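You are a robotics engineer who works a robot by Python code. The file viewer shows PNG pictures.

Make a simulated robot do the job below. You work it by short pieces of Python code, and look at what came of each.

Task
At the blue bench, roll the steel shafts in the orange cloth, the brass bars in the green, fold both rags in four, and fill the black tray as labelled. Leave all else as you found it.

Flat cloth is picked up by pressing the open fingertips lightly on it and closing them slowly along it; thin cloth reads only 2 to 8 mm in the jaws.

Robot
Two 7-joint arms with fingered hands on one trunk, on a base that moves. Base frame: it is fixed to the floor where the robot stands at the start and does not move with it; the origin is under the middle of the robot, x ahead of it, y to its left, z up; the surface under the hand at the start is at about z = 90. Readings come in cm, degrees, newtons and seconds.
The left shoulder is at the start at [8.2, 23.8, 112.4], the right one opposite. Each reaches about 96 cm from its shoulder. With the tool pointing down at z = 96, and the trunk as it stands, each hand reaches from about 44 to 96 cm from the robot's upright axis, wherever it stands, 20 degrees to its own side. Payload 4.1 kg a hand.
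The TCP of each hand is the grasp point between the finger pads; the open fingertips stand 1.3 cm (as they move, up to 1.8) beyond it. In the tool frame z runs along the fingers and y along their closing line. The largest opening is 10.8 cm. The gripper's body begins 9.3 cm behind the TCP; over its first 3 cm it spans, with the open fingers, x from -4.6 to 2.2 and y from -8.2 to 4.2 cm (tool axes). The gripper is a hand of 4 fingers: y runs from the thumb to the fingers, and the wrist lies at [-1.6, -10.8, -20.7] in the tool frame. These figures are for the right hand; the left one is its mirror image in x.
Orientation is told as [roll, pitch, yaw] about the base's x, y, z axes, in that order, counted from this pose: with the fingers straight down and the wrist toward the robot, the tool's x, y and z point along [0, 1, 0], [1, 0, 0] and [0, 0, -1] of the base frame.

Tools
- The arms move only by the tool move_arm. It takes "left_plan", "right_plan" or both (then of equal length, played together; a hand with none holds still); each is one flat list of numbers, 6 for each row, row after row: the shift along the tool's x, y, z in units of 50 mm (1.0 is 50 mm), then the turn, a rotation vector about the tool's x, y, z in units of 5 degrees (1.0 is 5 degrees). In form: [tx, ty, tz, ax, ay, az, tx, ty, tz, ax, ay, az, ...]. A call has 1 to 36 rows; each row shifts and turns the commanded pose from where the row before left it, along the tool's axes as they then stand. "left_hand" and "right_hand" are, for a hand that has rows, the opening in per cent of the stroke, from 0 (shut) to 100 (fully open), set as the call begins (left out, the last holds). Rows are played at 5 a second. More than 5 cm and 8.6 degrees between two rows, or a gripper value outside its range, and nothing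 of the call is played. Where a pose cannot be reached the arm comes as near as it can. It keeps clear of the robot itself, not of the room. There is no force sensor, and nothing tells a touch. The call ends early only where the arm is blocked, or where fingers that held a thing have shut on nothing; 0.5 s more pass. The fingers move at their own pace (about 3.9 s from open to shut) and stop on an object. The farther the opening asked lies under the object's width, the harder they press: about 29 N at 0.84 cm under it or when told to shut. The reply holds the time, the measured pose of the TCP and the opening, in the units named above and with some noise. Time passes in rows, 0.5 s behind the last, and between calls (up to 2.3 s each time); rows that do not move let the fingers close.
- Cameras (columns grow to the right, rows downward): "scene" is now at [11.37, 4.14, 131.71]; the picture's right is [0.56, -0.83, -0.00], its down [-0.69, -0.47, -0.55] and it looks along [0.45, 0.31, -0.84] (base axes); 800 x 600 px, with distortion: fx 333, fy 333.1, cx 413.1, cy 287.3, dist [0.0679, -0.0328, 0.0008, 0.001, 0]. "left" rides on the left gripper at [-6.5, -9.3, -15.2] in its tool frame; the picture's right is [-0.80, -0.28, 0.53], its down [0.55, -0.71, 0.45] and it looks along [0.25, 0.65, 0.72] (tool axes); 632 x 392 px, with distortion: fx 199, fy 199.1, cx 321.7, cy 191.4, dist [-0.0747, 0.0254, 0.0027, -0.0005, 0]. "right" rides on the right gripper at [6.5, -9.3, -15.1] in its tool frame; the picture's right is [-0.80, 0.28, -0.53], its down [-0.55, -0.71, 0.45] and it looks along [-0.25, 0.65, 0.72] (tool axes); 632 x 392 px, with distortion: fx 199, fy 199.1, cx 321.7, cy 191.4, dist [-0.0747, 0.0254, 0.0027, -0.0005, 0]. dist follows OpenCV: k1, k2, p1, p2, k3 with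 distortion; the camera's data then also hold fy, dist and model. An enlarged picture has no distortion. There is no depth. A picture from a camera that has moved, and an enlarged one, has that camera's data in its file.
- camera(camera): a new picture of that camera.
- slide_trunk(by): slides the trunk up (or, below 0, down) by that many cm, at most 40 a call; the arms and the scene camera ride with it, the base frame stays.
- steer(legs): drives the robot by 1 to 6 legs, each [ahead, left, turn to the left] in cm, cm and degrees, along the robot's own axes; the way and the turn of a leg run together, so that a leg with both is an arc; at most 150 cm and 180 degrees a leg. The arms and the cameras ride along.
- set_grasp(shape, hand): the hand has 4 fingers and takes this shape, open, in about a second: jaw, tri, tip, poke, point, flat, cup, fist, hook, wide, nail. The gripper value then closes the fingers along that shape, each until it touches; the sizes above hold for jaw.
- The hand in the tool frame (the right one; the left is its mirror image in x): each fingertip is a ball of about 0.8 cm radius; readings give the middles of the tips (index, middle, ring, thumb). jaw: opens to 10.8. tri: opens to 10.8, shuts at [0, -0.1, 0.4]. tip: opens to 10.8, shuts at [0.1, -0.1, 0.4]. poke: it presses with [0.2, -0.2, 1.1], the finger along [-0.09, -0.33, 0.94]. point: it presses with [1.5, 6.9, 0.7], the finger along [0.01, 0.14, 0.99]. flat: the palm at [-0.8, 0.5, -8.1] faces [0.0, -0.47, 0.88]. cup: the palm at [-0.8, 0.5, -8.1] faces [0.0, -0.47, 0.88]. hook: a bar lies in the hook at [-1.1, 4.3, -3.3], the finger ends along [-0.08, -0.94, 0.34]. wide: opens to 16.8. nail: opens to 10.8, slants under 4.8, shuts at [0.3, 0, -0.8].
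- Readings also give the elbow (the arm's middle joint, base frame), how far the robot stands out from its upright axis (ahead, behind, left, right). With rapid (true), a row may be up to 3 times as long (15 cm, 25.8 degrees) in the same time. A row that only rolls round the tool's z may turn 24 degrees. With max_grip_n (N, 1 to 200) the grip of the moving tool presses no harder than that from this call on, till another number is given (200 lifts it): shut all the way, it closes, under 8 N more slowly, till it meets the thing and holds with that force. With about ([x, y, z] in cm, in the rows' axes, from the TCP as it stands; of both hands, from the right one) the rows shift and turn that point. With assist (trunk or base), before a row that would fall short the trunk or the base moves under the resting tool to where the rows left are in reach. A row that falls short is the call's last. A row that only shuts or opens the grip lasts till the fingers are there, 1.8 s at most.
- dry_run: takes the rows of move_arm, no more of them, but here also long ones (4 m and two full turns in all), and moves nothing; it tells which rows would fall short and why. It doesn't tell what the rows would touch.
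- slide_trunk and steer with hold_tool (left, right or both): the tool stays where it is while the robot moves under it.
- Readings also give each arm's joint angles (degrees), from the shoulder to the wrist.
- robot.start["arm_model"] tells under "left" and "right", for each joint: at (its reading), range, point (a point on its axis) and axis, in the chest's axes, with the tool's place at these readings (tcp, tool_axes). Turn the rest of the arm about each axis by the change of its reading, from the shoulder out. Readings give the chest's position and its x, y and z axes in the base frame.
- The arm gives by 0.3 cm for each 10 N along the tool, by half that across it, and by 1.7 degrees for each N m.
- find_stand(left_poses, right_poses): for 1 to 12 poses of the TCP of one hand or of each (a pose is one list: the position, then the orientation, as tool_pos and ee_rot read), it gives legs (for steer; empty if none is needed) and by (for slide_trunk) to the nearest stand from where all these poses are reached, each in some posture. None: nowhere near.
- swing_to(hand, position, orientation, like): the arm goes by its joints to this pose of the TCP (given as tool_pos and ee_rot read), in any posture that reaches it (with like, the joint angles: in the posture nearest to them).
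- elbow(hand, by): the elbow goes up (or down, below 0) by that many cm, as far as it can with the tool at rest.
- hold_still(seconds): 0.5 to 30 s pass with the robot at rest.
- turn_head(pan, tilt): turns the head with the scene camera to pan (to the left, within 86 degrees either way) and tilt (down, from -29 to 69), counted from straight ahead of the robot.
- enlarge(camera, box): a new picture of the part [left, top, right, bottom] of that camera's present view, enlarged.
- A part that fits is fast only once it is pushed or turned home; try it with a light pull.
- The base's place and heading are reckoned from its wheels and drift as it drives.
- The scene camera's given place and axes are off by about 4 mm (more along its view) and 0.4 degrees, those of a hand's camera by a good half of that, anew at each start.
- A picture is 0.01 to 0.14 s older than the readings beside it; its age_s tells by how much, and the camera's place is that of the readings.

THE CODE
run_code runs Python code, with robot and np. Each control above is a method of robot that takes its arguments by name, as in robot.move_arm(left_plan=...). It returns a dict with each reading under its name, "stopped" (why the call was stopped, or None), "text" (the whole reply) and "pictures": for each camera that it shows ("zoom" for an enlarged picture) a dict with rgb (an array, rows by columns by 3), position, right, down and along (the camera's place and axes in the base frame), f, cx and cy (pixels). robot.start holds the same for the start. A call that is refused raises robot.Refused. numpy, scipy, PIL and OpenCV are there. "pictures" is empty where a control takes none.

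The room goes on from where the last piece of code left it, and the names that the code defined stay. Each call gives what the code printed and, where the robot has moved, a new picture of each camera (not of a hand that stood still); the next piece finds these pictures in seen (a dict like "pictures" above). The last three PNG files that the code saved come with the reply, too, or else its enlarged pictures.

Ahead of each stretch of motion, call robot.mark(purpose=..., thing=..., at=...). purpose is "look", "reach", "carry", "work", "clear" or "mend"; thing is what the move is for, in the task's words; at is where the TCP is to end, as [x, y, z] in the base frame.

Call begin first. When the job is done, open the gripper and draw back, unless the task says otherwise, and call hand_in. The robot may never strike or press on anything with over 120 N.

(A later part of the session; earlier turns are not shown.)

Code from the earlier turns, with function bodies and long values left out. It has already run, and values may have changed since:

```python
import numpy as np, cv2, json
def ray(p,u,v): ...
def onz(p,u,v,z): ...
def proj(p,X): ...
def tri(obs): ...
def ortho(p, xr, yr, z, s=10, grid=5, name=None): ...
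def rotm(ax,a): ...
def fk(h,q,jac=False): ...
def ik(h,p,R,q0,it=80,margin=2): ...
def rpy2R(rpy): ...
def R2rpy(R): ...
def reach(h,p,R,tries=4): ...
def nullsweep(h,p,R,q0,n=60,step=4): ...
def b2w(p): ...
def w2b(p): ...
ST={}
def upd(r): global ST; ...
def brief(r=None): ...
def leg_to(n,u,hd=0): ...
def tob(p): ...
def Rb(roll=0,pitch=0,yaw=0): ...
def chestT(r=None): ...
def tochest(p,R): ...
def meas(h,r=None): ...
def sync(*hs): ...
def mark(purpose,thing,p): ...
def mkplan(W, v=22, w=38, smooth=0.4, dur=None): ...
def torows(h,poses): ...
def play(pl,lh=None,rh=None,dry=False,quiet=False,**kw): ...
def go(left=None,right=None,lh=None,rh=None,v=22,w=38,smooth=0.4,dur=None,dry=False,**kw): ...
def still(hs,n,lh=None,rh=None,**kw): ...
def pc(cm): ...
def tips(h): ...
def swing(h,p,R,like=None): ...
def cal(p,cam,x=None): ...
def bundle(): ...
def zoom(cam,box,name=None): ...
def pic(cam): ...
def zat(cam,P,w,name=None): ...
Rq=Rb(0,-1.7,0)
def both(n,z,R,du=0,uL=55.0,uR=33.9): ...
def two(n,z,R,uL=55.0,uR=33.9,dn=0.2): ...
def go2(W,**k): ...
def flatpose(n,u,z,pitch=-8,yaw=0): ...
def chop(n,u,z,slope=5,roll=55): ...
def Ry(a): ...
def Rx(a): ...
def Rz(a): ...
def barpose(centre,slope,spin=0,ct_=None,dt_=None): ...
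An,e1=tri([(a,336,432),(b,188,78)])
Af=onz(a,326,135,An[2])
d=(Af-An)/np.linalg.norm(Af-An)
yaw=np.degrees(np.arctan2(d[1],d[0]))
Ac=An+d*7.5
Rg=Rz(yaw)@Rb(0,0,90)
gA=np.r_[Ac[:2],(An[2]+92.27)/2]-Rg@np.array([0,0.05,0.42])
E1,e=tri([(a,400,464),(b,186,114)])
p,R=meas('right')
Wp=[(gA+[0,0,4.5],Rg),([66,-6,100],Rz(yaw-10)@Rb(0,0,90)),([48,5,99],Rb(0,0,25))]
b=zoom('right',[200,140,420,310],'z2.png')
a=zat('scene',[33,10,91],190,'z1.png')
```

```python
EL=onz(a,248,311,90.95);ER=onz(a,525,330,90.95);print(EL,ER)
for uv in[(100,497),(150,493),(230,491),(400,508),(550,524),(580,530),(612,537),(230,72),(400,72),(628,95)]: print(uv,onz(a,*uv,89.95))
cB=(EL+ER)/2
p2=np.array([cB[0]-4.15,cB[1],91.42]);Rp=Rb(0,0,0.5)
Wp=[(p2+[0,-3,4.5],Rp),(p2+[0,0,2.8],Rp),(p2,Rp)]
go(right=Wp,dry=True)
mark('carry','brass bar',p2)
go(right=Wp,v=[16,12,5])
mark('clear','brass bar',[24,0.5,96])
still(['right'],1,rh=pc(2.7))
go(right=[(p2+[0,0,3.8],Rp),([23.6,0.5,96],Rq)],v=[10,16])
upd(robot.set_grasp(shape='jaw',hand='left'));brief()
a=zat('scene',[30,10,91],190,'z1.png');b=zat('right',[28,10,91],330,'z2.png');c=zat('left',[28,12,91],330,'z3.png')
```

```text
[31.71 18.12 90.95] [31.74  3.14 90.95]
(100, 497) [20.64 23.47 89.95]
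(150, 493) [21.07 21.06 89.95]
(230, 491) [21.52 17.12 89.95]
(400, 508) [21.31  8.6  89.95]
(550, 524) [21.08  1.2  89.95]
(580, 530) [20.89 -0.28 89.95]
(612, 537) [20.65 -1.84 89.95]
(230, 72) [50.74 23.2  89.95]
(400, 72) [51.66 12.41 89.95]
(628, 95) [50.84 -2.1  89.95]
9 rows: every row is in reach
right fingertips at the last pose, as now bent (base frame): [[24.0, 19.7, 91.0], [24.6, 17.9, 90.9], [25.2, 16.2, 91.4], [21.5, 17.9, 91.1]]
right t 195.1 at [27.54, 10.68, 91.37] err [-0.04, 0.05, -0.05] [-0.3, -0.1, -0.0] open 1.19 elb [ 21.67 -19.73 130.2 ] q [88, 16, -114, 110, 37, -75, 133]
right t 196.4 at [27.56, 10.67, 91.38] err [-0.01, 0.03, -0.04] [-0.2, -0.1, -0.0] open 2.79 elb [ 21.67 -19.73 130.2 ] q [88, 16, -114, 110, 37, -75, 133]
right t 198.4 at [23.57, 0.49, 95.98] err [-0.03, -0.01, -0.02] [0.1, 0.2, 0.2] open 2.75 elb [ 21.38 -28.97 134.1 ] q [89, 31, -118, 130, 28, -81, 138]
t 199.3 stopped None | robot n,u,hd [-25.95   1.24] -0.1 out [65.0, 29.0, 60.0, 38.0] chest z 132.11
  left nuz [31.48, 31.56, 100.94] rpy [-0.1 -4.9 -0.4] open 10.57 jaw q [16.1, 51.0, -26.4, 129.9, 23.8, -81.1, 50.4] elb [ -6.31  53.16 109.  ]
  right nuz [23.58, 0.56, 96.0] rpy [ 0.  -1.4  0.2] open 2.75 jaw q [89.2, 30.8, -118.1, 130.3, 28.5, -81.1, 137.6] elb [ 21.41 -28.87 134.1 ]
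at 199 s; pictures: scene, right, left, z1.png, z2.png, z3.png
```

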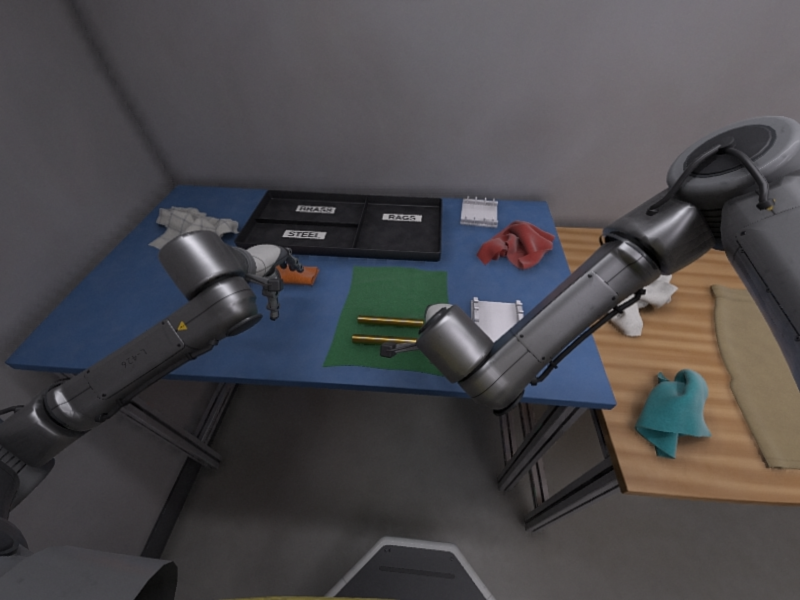

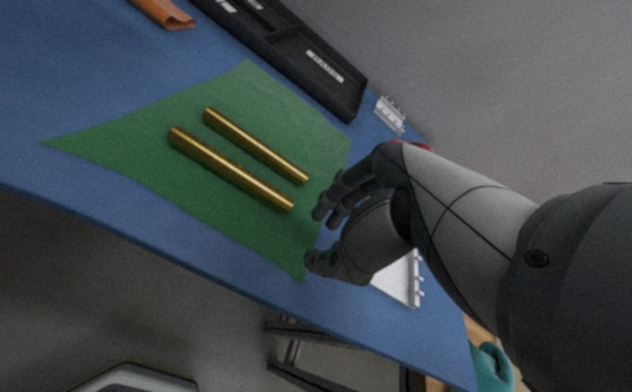

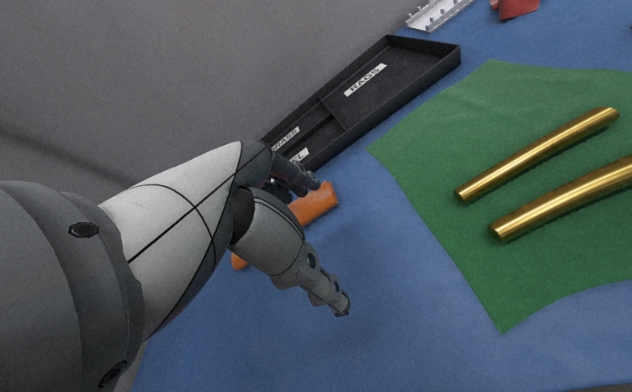

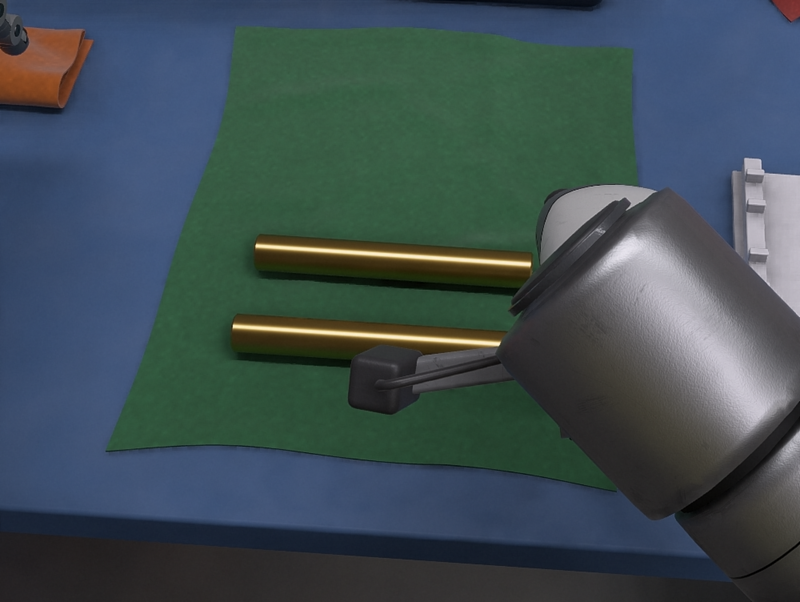

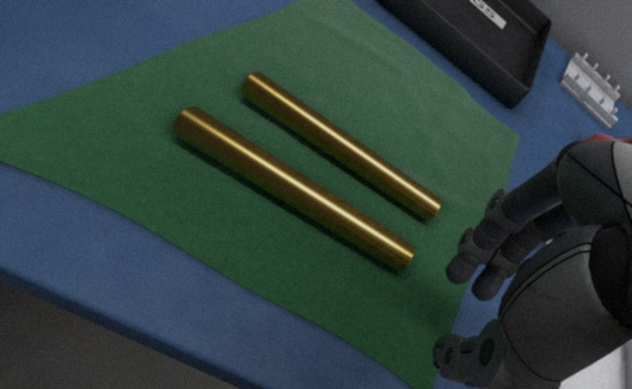

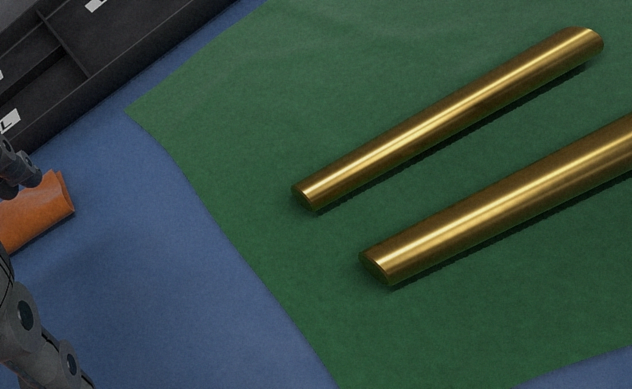

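```python
print(onz(a,256,252,90.95),onz(a,234,333,90.95),tri([(b,182,123),(c,376,268)]))
sync()
gL=np.array([23.95,20.9,91.1]);gR=np.array([23.9,0.5,91.1])
mark('reach','green cloth, near corners',gR)
go(left=[(gL+[0,0,3.5],Rq),(gL,Rq)],right=[(gR+[0,0,3.5],Rq),(gR,Rq)],lh=pc(3.0),rh=pc(3.0),dur=[2.4,0.8])
mark('work','green cloth, pinch the near edge',gR+[1.8,0,0.1])
go(left=[(gL+[1.8,0,0.08],Rq)],right=[(gR+[1.8,0,0.08],Rq)],lh=0,rh=0,dur=[1.0],smooth=0.2,max_grip_n=29)
for h in('left','right'): print(h,tips(h)[[0,1,3]].tolist())
def two(n,z,R,uL=20.9,uR=0.5,dn=0.05): return ([n+dn,uL,z],R),([n,uR,z],R)
mark('work','green cloth, fold the flap over the bars',[36.3,0.5,92.3])
go2([two(26.0,92.5,Rq),two(26.0,93.6,Rq)],v=3)
b=zoom('right',[60,0,380,280],'z1.png');c=zoom('left',[280,20,600,280],'z2.png');a=zat('scene',[31,10,91],180,'z3.png')
```

```text
[32.6  18.18 90.95] [27.37 18.31 90.95] (array([27.27, 18.28, 90.95]), [0.14, 0.14])
left t 203.4 at [23.91, 20.89, 91.34] err [-0.04, -0.01, 0.24] [-0.0, -0.1, -0.2] open 3.13 elb [ -9.21  46.63 101.8 ] q [11, 38, -44, 131, 2, -86, 58]
right t 203.4 at [23.87, 0.55, 91.37] err [-0.03, 0.05, 0.27] [-0.1, -0.3, -0.2] open 3.03 elb [ 21.33 -28.12 130.4 ] q [85, 28, -121, 125, 24, -80, 139]
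left t 205.1 at [25.65, 20.86, 91.39] err [-0.1, -0.04, 0.21] [0.0, 0.1, -0.2] open 0.17 elb [ -7.84  46.3  101.9 ] q [13, 38, -43, 128, 4, -85, 57]
right t 205.1 at [25.65, 0.53, 91.3] err [-0.05, 0.03, 0.12] [-0.1, -0.2, -0.3] open 0.2 elb [ 21.35 -28.44 130.6 ] q [85, 28, -120, 122, 25, -78, 137]
left [[25.59830019037682, 19.9424634683224, 90.99847675681085], [25.796951321689384, 21.881781861461054, 90.9338091601155], [23.56382020892926, 20.9795714471656, 90.90153220921316]]
right [[25.453303480334764, 1.3127984334588971, 90.93187527513564], [25.429975412556868, -0.5169097294398067, 91.04467527458421], [24.172439092071674, 0.5098791927912433, 91.1110598499324]]
left t 207.2 at [26.05, 20.89, 93.65] err [-0.0, -0.01, 0.05] [-0.1, -0.1, -0.1] open 0.0 elb [ -6.77  46.38 102.4 ] q [14, 38, -42, 131, 6, -88, 57]
right t 207.2 at [25.96, 0.54, 93.58] err [-0.04, 0.04, -0.02] [-0.1, -0.4, -0.3] open 0.0 elb [ 21.37 -28.65 132.6 ] q [88, 30, -119, 125, 27, -78, 137]
at 207 s; pictures: scene, right, left, z1.png, z2.png, z3.png
```

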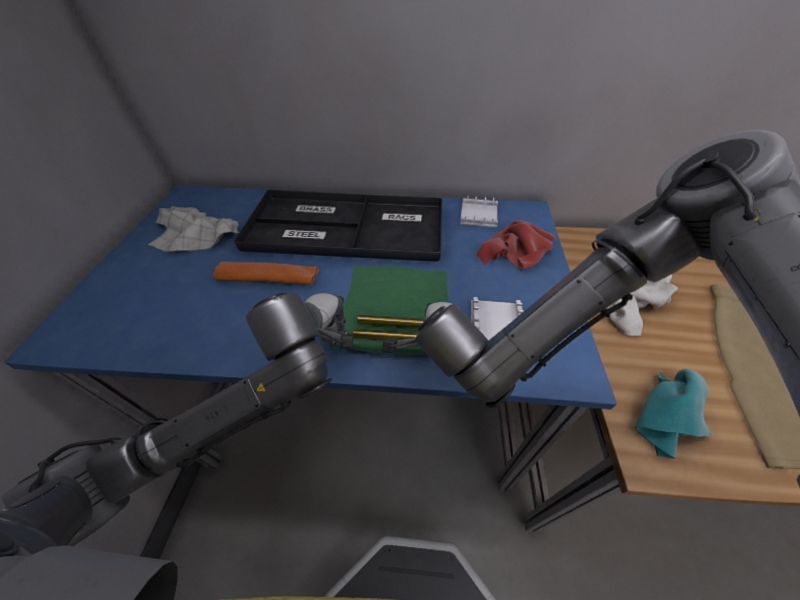

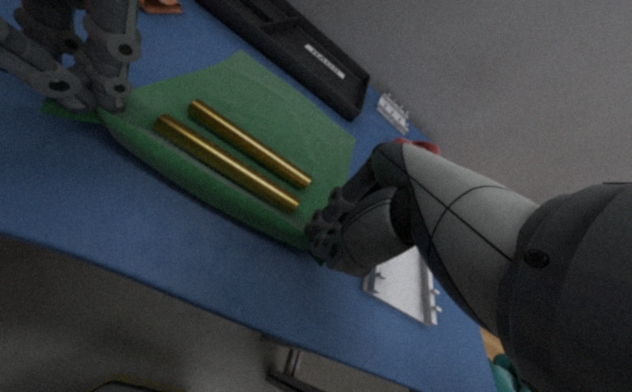

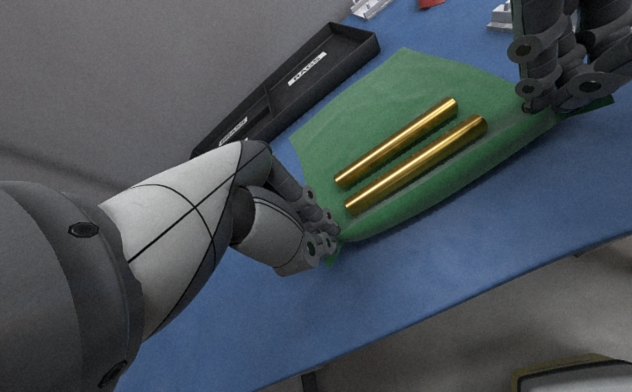

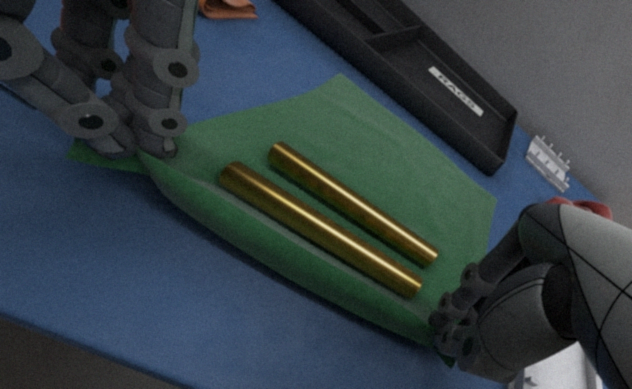

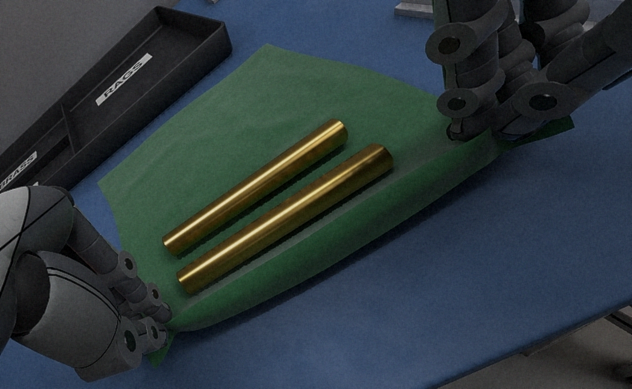

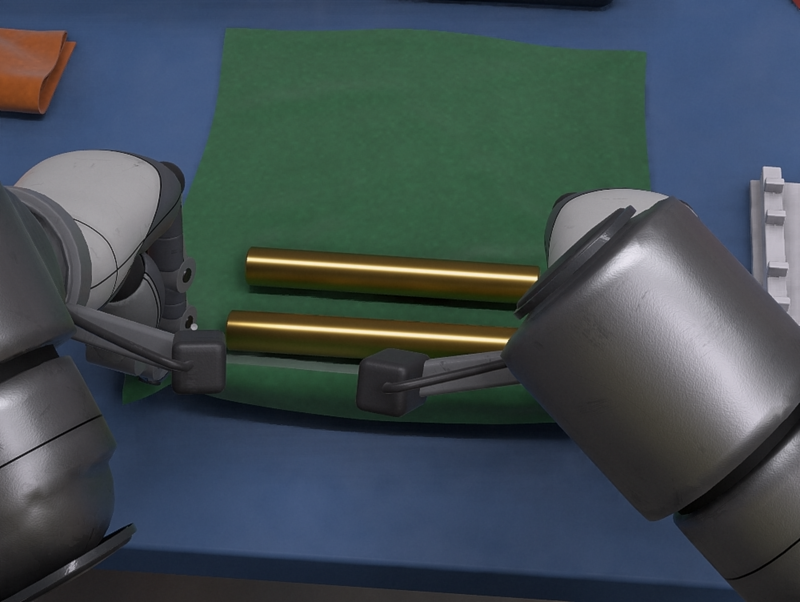

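```python
go2([two(26.9,95.0,Rb(0,0,0)),two(28.5,96.0,Rb(0,3,0)),two(31,96.4,Rb(0,8,0)),two(33.8,95.3,Rb(0,13,0)),two(35.6,93.6,Rb(0,16,0)),two(36.8,92.3,Rb(0,12,0))],v=[3,3,5,6,6,4])
b=zoom('right',[60,20,380,300],'z1.png');c=zoom('left',[280,40,600,300],'z2.png');a=zat('scene',[33,10,91],180,'z3.png')
```

```text
left t 211.4 at [36.79, 20.84, 92.33] err [-0.06, -0.06, 0.03] [0.3, 0.1, -0.1] open 0.0 elb [  4.12  42.32 105.9 ] q [32, 34, -38, 107, 28, -90, 50]
right t 211.4 at [36.71, 0.54, 92.39] err [-0.09, 0.04, 0.09] [0.2, -0.3, -0.1] open 0.0 elb [ 21.58 -27.99 134.8 ] q [90, 30, -115, 102, 52, -53, 112]
at 211 s; pictures: scene, right, left, z1.png, z2.png, z3.png
```

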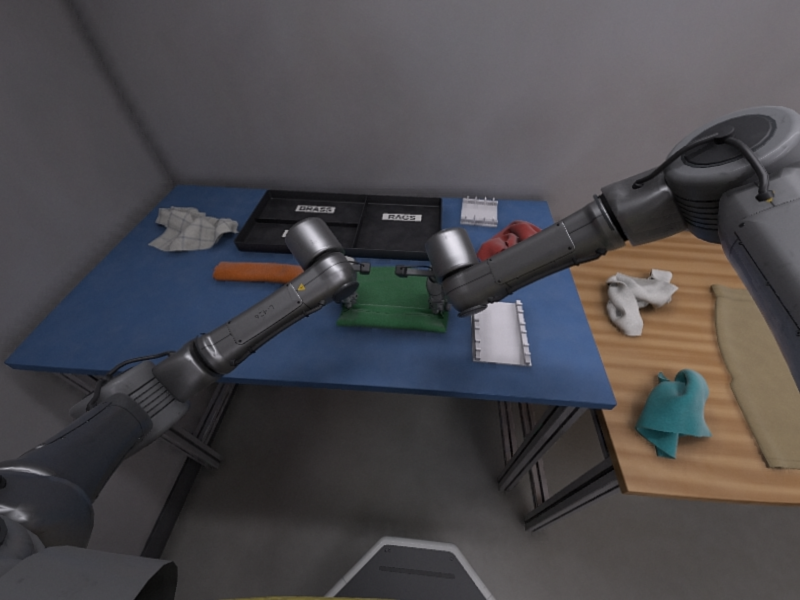

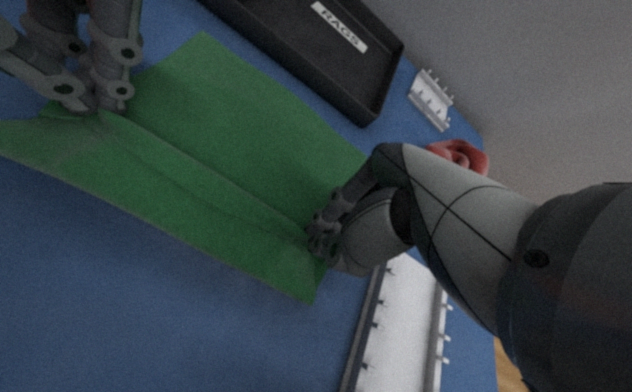

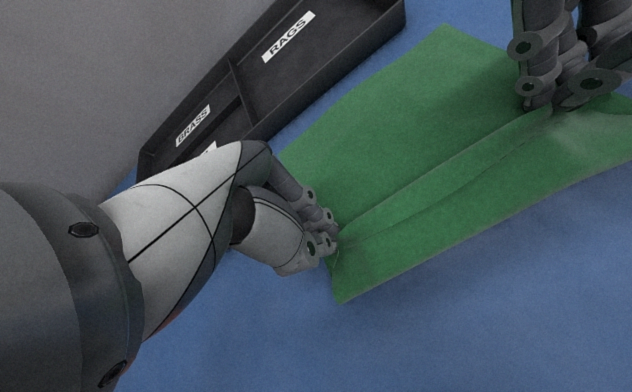

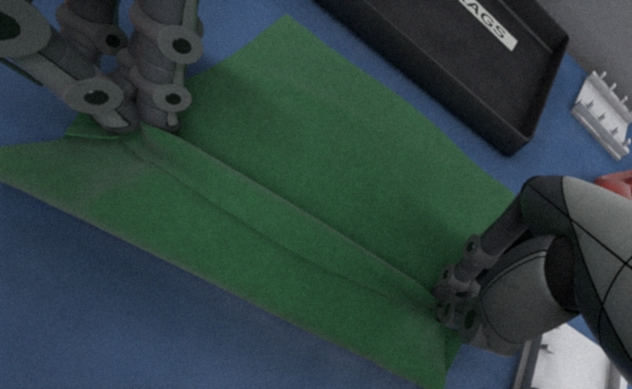

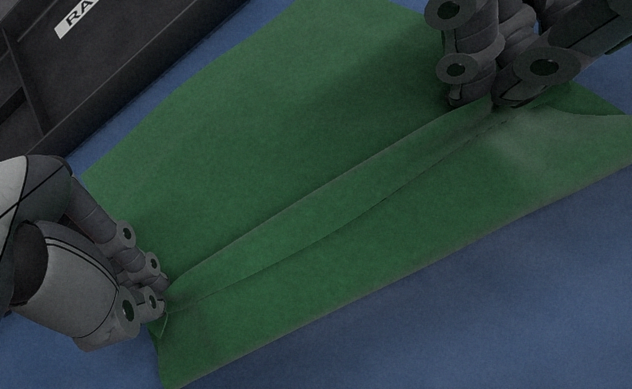

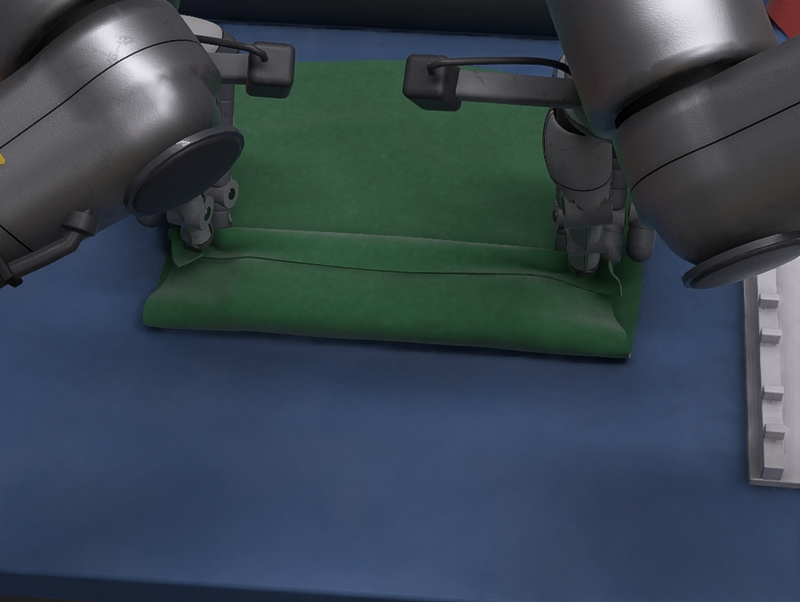

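```python
print(onz(a,400,341,91),onz(a,400,238,91.8))
mark('work','green cloth, tuck the flap down',[36.2,0.5,91.9])
go2([two(36.2,91.9,Rb(0,10,0))],v=3)
mark('clear','green cloth, let the flap go',[38,-11,98])
go2([two(37.4,92.3,Rb(0,3,0))],dur=[0.8],lh=pc(2.6),rh=pc(2.6))
go(left=[([37.8,20.9,96.5],None),chop(37,12,100,12,25)],right=[([37.7,0.5,96.5],None),([38,-11,98],Rb())],v=[12,18])
upd(robot.set_grasp(shape='flat',hand='left'))
mark('reach','green cloth with the brass bars',chop(33.5,10.6,95.5)[0])
go(left=[chop(33.3,10.6,95.8)],v=15)
print(ST['left_fingertips'],tips('left'))
b=zoom('right',[0,30,300,330],'z2.png');a=zat('scene',[36,10,92],160,'z3.png');c=zoom('left',[100,120,480,380],'z1.png')
```

```text
[30.6   9.54 91.  ] [36.53 10.24 91.8 ]
left t 212.8 at [36.21, 20.88, 91.95] err [-0.04, -0.02, 0.05] [0.0, 0.2, 0.0] open 0.0 elb [  3.    42.78 105.3 ] q [30, 34, -38, 109, 26, -89, 50]
right t 212.8 at [36.17, 0.52, 91.94] err [-0.03, 0.02, 0.04] [0.1, -0.3, -0.1] open 0.0 elb [ 21.49 -28.27 134.1 ] q [89, 30, -116, 104, 47, -55, 115]
left t 214.3 at [37.43, 20.86, 92.37] err [-0.02, -0.04, 0.07] [0.2, 0.2, -0.0] open 2.65 elb [  1.92  43.01 104.7 ] q [28, 34, -39, 110, 19, -84, 51]
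right t 214.3 at [37.36, 0.47, 92.37] err [-0.04, -0.03, 0.07] [-0.0, -0.3, -0.1] open 2.79 elb [ 21.44 -28.78 133.1 ] q [88, 30, -116, 105, 38, -59, 120]
left t 217.3 at [28.02, 5.64, 96.64] err [-0.05, -0.08, -0.04] [-0.1, 0.0, -0.4] open 2.65 elb [-8.79 34.96 96.3 ] q [11, 19, -47, 125, -16, -75, 73]
right t 217.3 at [37.8, -11.07, 98.04] err [-0.2, -0.07, 0.04] [0.0, -0.4, -0.0] open 2.79 elb [ 17.66 -39.44 138.2 ] q [90, 48, -119, 116, 30, -56, 118]
left t 220.1 at [25.11, 2.55, 95.17] err [-0.07, -0.07, -0.05] [0.1, 0.4, -0.0] open 10.37 elb [-21.53  30.8   94.2 ] q [-8, 12, -41, 119, -26, -40, 90]
[[-1.43, 10.47, -2.63], [1.11, 11.37, -2.09], [3.54, 10.51, -2.53], [-1.4, 5.37, -3.03]] [[33.58  7.65 99.72]
 [34.43  9.06 97.53]
 [33.28 10.45 95.63]
 [28.8   5.99 98.97]]
at 220 s; pictures: scene, right, left, z2.png, z3.png, z1.png
```

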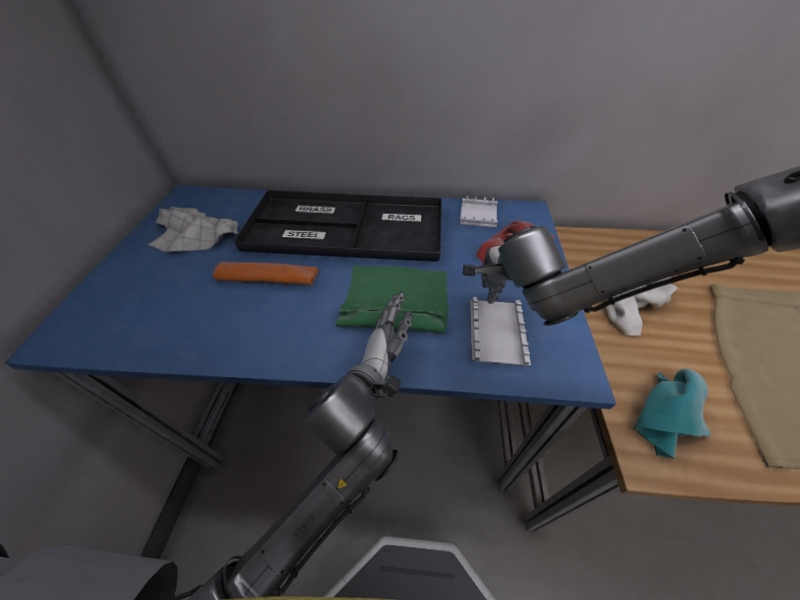

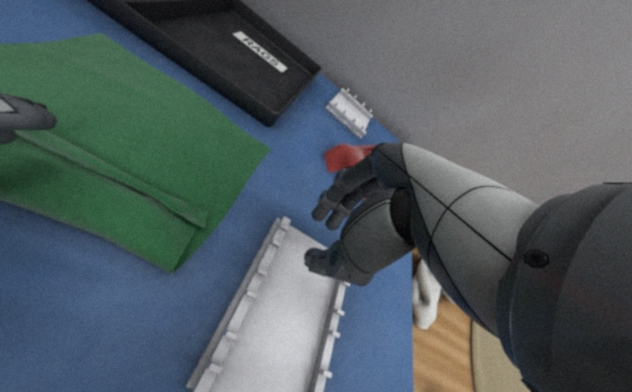

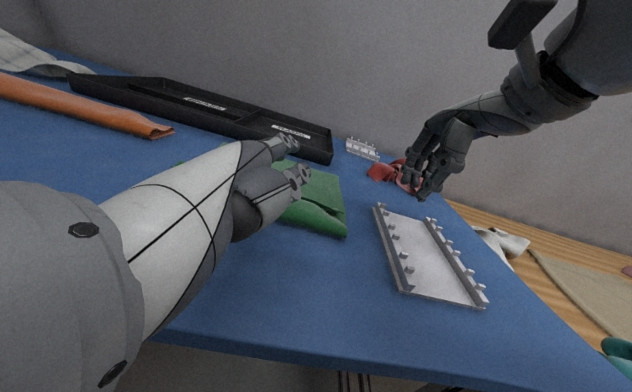

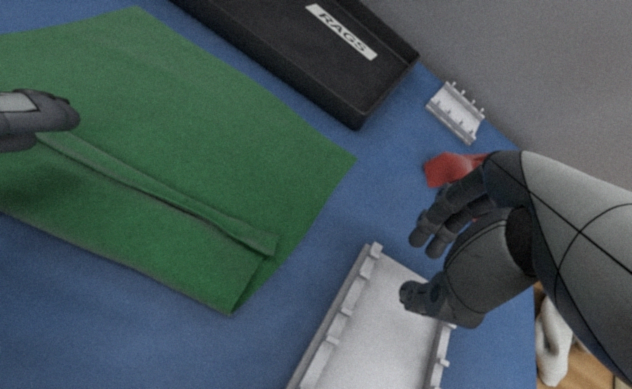

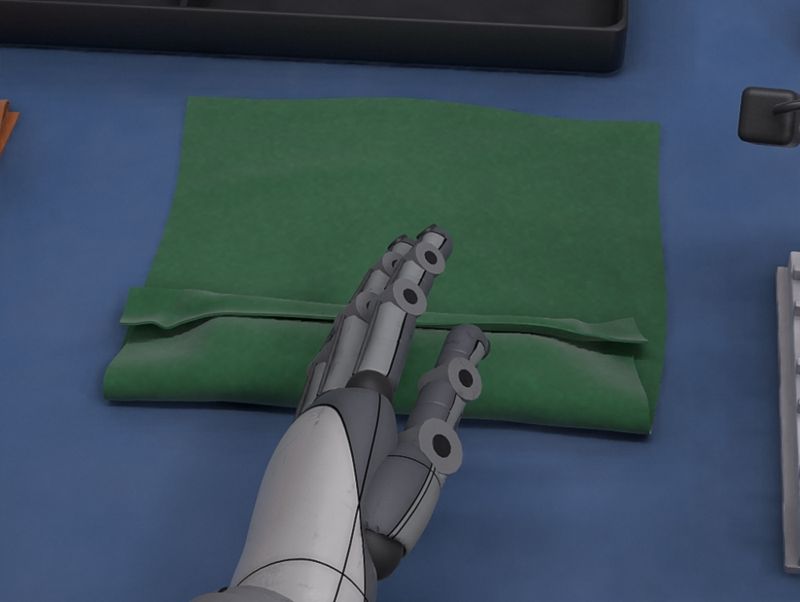

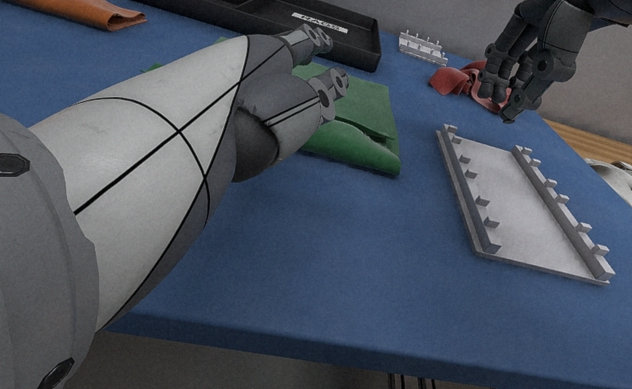

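```python
mark('work','roll the brass bars in the green cloth',chop(46.8,10.7,91.1)[0])
go(left=[chop(33.8,10.7,92.35)],v=6)
print(tips('left')[2])
go(left=[chop(40.3,10.7,91.75)],v=4)
print(tips('left')[2])
b=zoom('right',[0,30,300,330],'z2.png');a=zat('scene',[39,10,92],160,'z3.png');c=zoom('left',[100,120,480,380],'z1.png')
```

```text
left t 221.6 at [25.58, 2.7, 91.82] err [-0.1, -0.01, 0.05] [0.4, -0.0, -0.0] open 10.37 elb [-22.35  30.22  94.2 ] q [-9, 11, -40, 113, -28, -33, 92]
[33.83 10.67 92.66]
left t 224.2 at [32.07, 2.66, 91.41] err [-0.1, -0.05, 0.24] [1.1, -0.5, 0.0] open 10.37 elb [-16.11  30.04  94.1 ] q [0, 10, -37, 105, -24, -32, 92]
[40.13 10.69 92.13]
at 225 s; pictures: scene, left, z2.png, z3.png, z1.png
```

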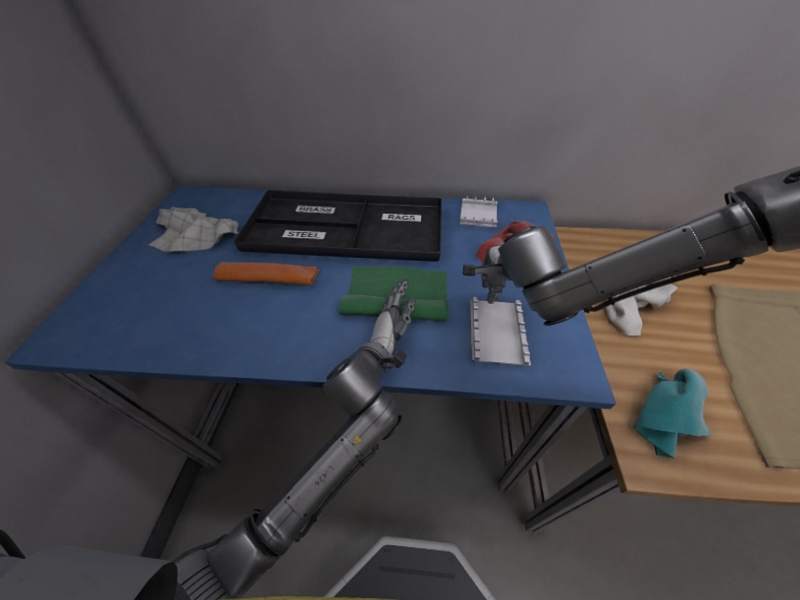

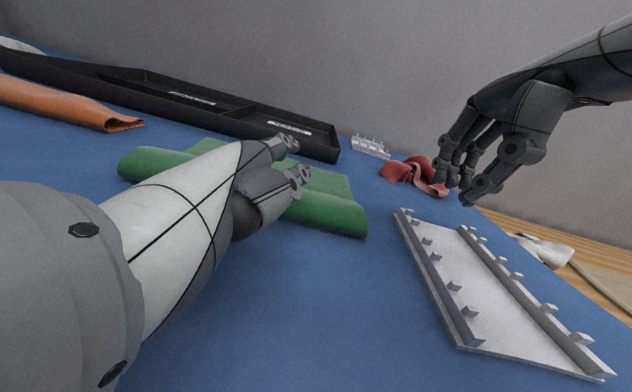

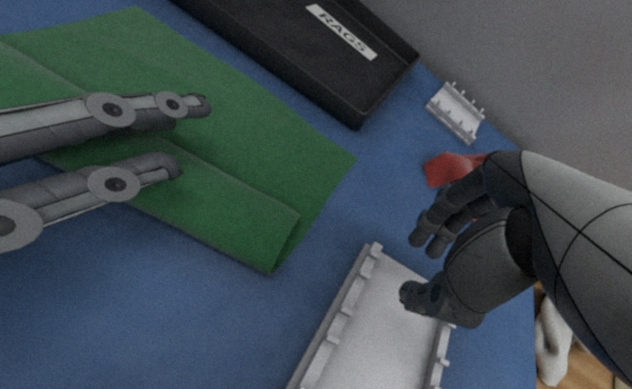

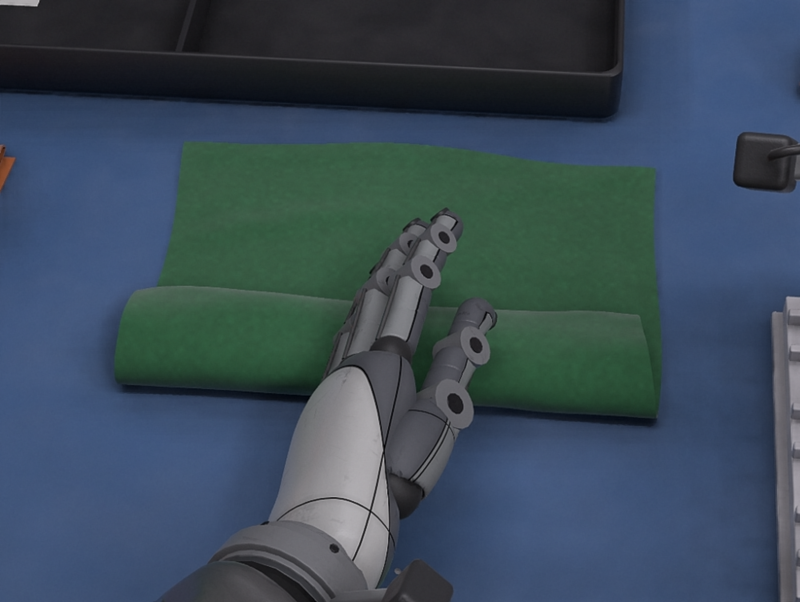

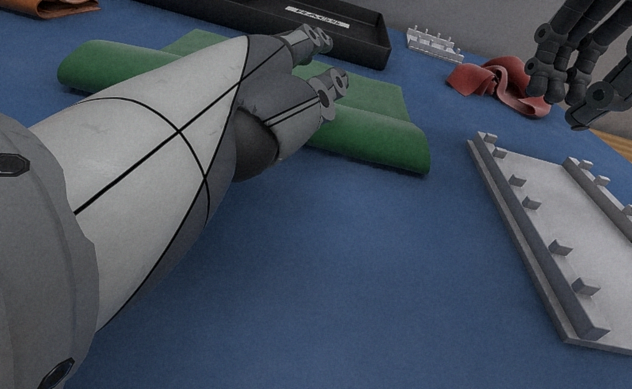

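```python
go(left=[chop(47.5,10.7,90.9)],v=4.5)
print(tips('left')[2])
b=zoom('right',[0,30,300,330],'z2.png');a=zat('scene',[42,10,92],160,'z3.png');c=zoom('left',[0,100,480,380],'z1.png')
```

```text
left t 228.1 at [39.31, 2.68, 90.62] err [-0.07, -0.03, 0.3] [1.4, -0.6, -0.1] open 10.37 elb [-9.52 29.32 95.  ] q [10, 10, -34, 94, -20, -29, 93]
[47.4  10.52 91.32]
at 230 s; pictures: scene, left, z2.png, z3.png, z1.png
```

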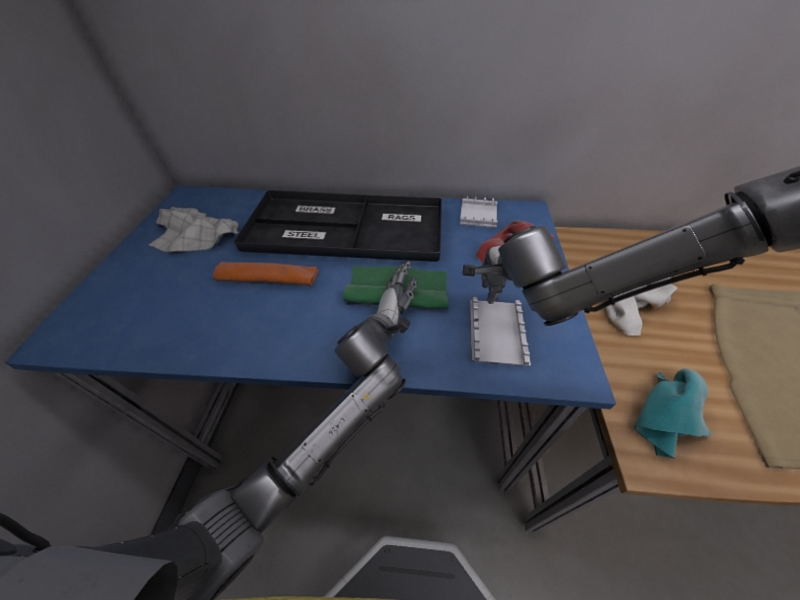

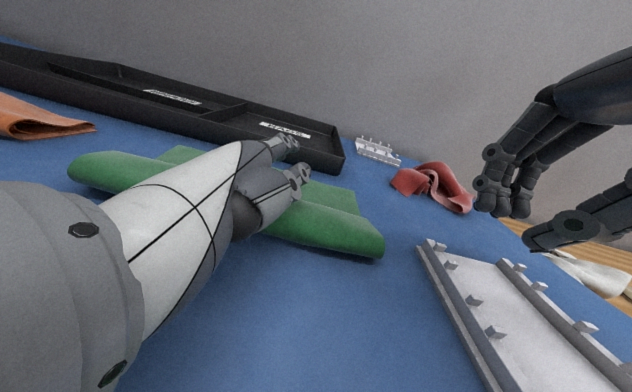

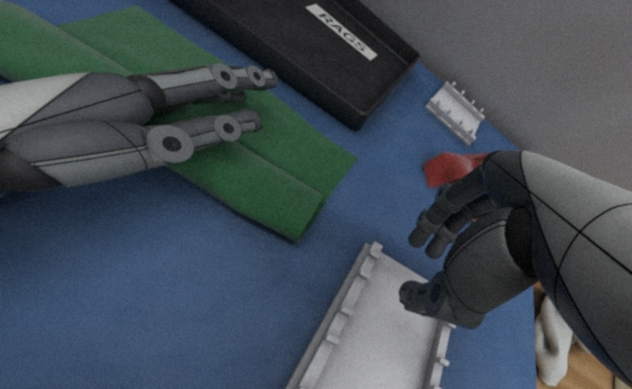

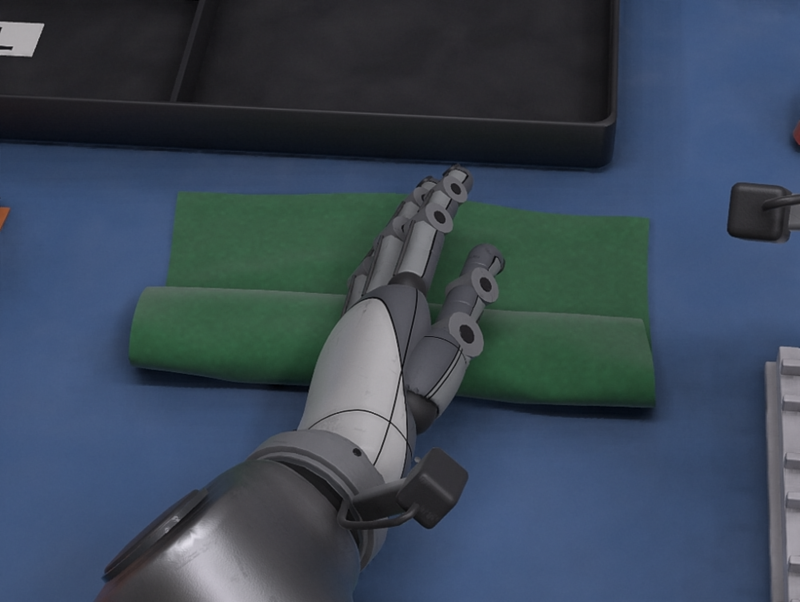

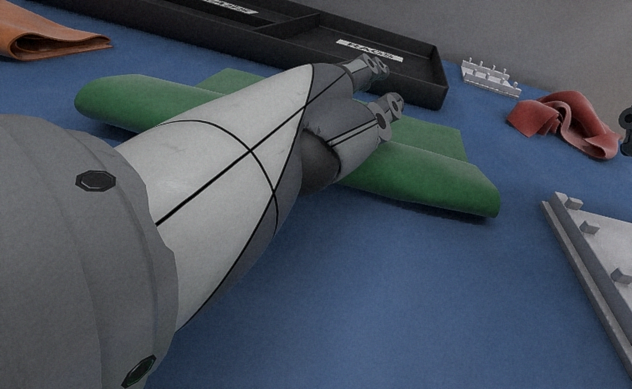

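```python
for uv in[(250,290),(600,314),(250,378),(600,405)]: print(uv,onz(a,*uv,91.1))
mark('work','roll the brass bars in the green cloth',chop(50.7,10.7,91.35)[0])
go(left=[chop(47.1,10.7,95),chop(40.4,10.7,95),chop(40.4,10.7,92.5)],v=[10,14,5])
print(tips('left')[2])
go(left=[chop(50.7,10.7,91.35)],v=4.5)
print(tips('left')[2])
b=zoom('right',[30,20,330,320],'z2.png');a=zat('scene',[46,10,92],160,'z3.png');c=zoom('left',[0,100,480,380],'z1.png')
```

```text
(250, 290) [42.98 17.77 91.1 ]
(600, 314) [42.86  0.27 91.1 ]
(250, 378) [37.37 16.77 91.1 ]
(600, 405) [37.15  0.06 91.1 ]
left t 232.2 at [32.2, 2.63, 92.01] err [-0.07, -0.08, 0.09] [0.2, -0.2, -0.0] open 10.37 elb [-15.74  30.23  94.2 ] q [0, 11, -37, 106, -23, -33, 93]
[40.43 10.52 92.73]
left t 235.5 at [42.56, 2.58, 91.09] err [-0.02, -0.13, 0.32] [1.4, -0.9, -0.2] open 10.37 elb [-6.54 28.8  95.7 ] q [14, 9, -33, 89, -18, -28, 93]
[50.72 10.55 91.93]
at 236 s; pictures: scene, left, z2.png, z3.png, z1.png
```

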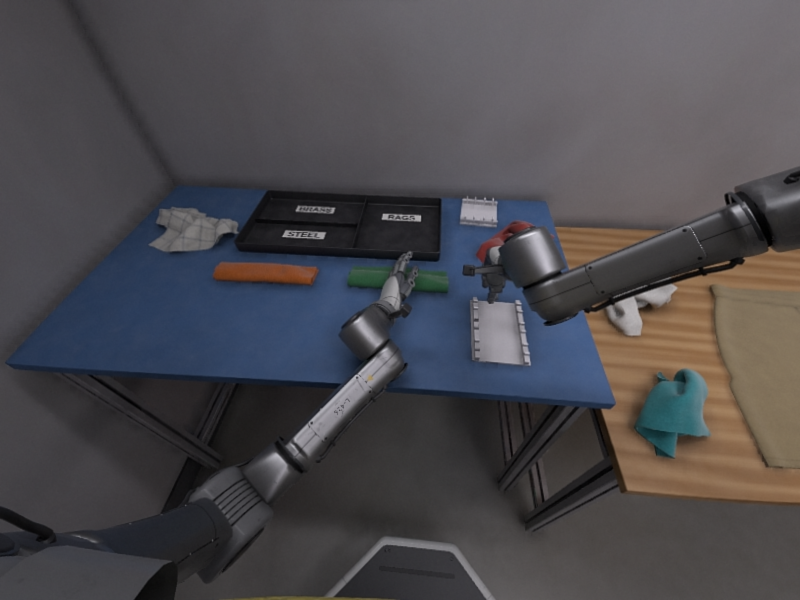

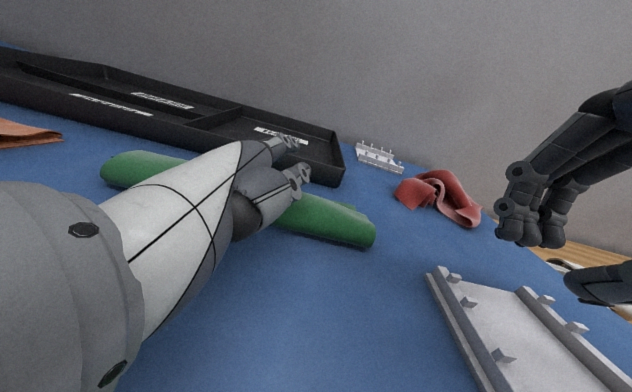

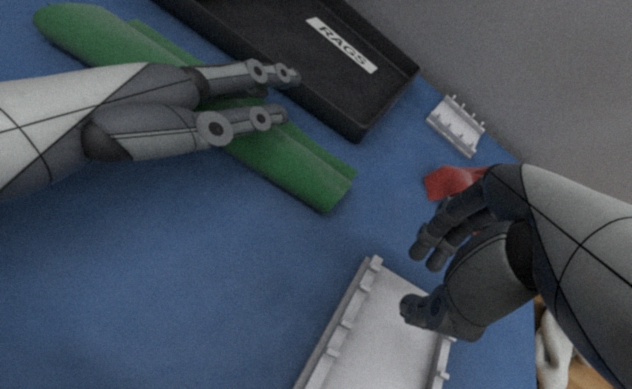

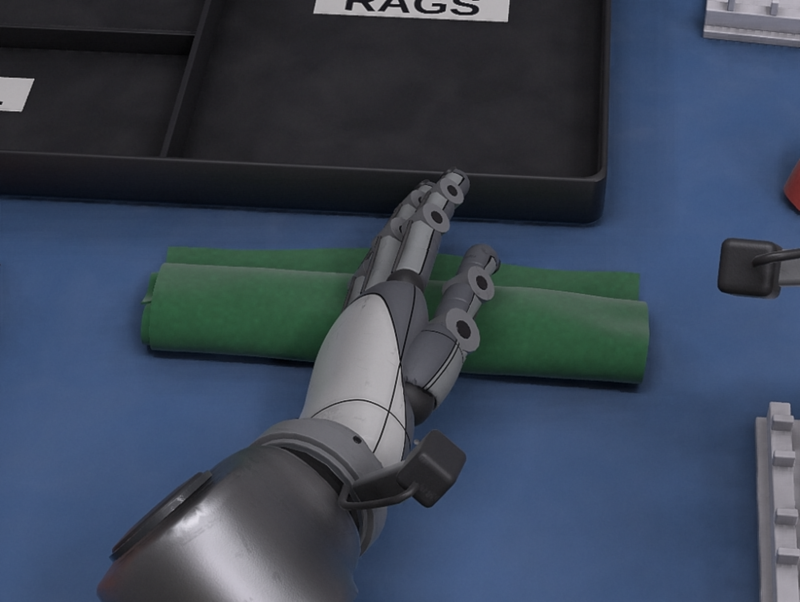

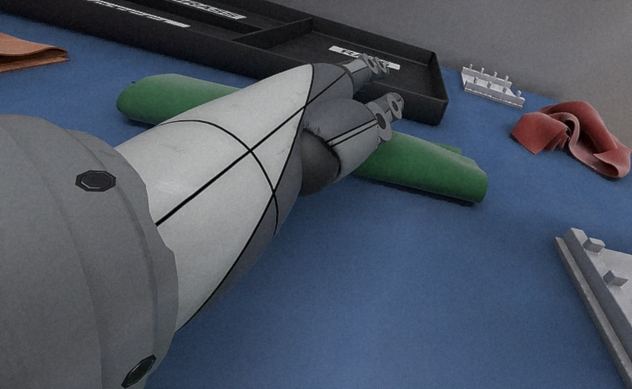

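```python
mark('work','roll the brass bars in the green cloth',chop(50.8,10.7,92.0)[0])
go(left=[chop(50.3,10.7,95.4),chop(45.5,10.7,95.4),chop(45.5,10.7,92.65)],v=[10,14,5])
print(tips('left')[2])
go(left=[chop(50.8,10.7,92.05)],v=4.5)
print(tips('left')[2])
mark('clear','green roll',[30,27,102])
go(left=[chop(50.4,10.7,96.5),([30,27,102],Rb(0,0,0))],v=[8,18])
b=zoom('right',[30,20,330,320],'z2.png');a=zat('scene',[46,10,92],160,'z3.png');c=zat('left',[46,10,92],280,'z1.png')
```

```text
left t 237.8 at [37.24, 2.56, 92.07] err [-0.13, -0.15, -0.0] [0.2, -0.1, -0.0] open 10.37 elb [-11.05  29.8   94.7 ] q [7, 10, -35, 99, -19, -32, 93]
[45.53 10.61 92.73]
left t 239.8 at [42.51, 2.64, 91.6] err [-0.16, -0.07, 0.13] [0.9, -0.7, 0.1] open 10.37 elb [-6.45 29.09 95.8 ] q [14, 10, -33, 90, -18, -29, 94]
[50.64 10.57 92.37]
left t 243.4 at [29.96, 26.88, 101.98] err [-0.04, -0.12, -0.02] [-0.1, 0.3, -0.1] open 10.37 elb [ -1.    55.36 115.9 ] q [30, 60, -43, 134, 30, -84, 67]
at 243 s; pictures: scene, left, z2.png, z3.png, z1.png
```

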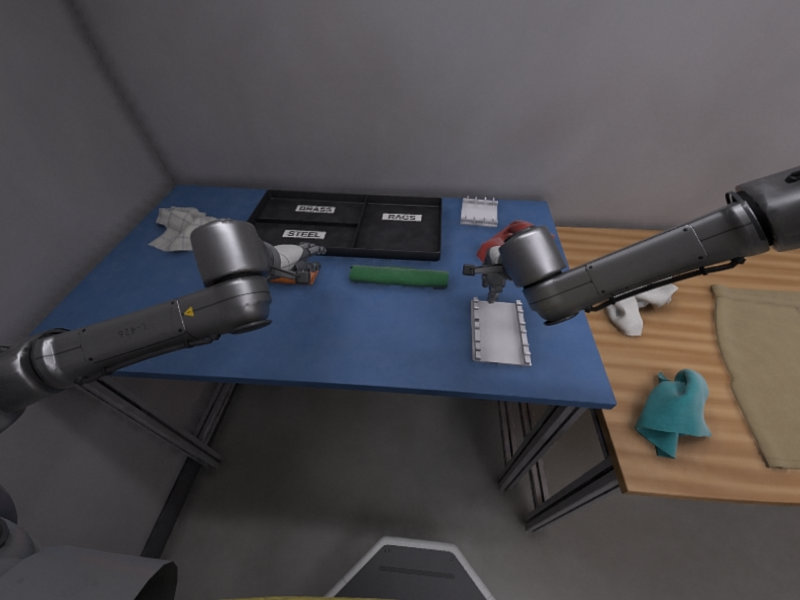

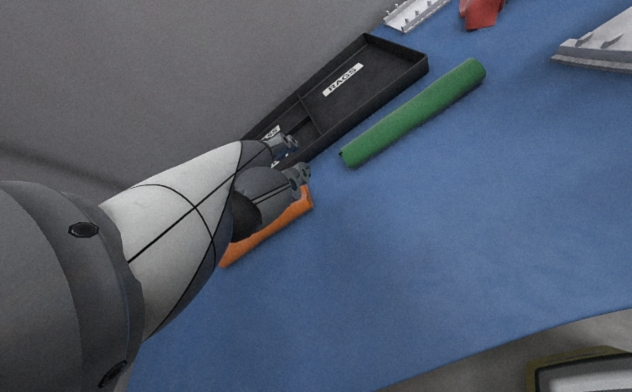

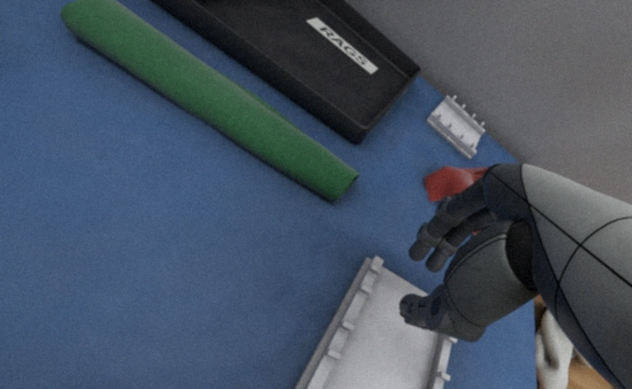

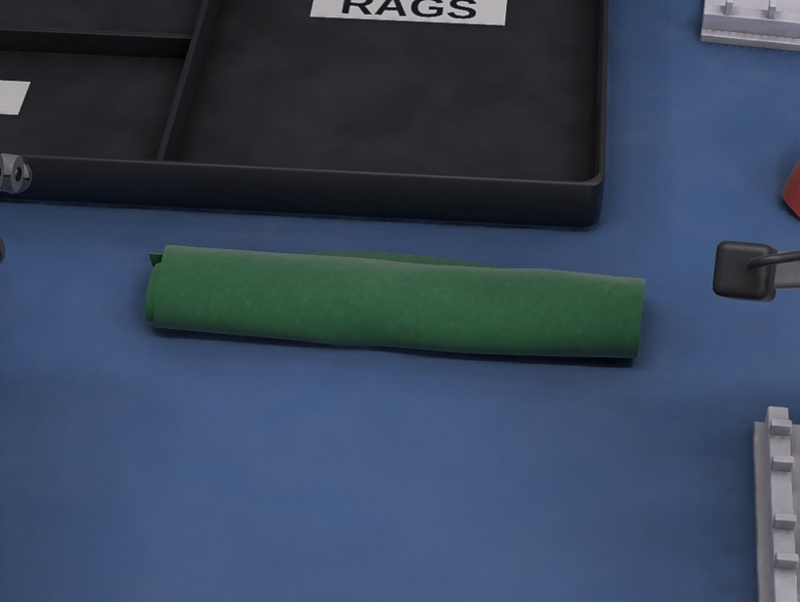

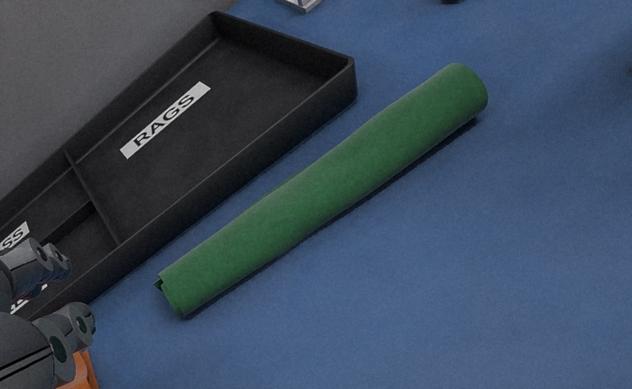

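```python
mark('reach','red rag (stand)',[45,13.5,102])
upd(robot.set_grasp(shape='jaw',hand='left'))
upd(robot.steer(legs=[leg_to(-15,0,-12)]));brief();sync()
a=zat('scene',[62,-21,91],110,'z1.png');b=zat('right',[60,-20,91],230,'z2.png');c=zat('left',[60,-20,91],150,'z3.png')
```

```text
t 246.3 stopped None | robot n,u,hd [-14.92   0.03] -11.9 out [70.0, 29.0, 62.0, 48.0] chest z 132.01
  left nuz [44.75, 13.43, 102.05] rpy [ -0.1   0.1 -12.2] open 10.4 jaw q [29.4, 59.8, -43.4, 134.0, 29.8, -83.8, 67.3] elb [ 20.41  47.77 115.9 ]
  right nuz [44.56, -25.23, 98.09] rpy [ -0.   -0.4 -12.1] open 2.79 jaw q [90.5, 48.6, -118.6, 116.6, 30.5, -56.4, 117.9] elb [ 18.98 -48.87 138.2 ]
at 246 s; pictures: scene, right, left, z1.png, z2.png, z3.png
```

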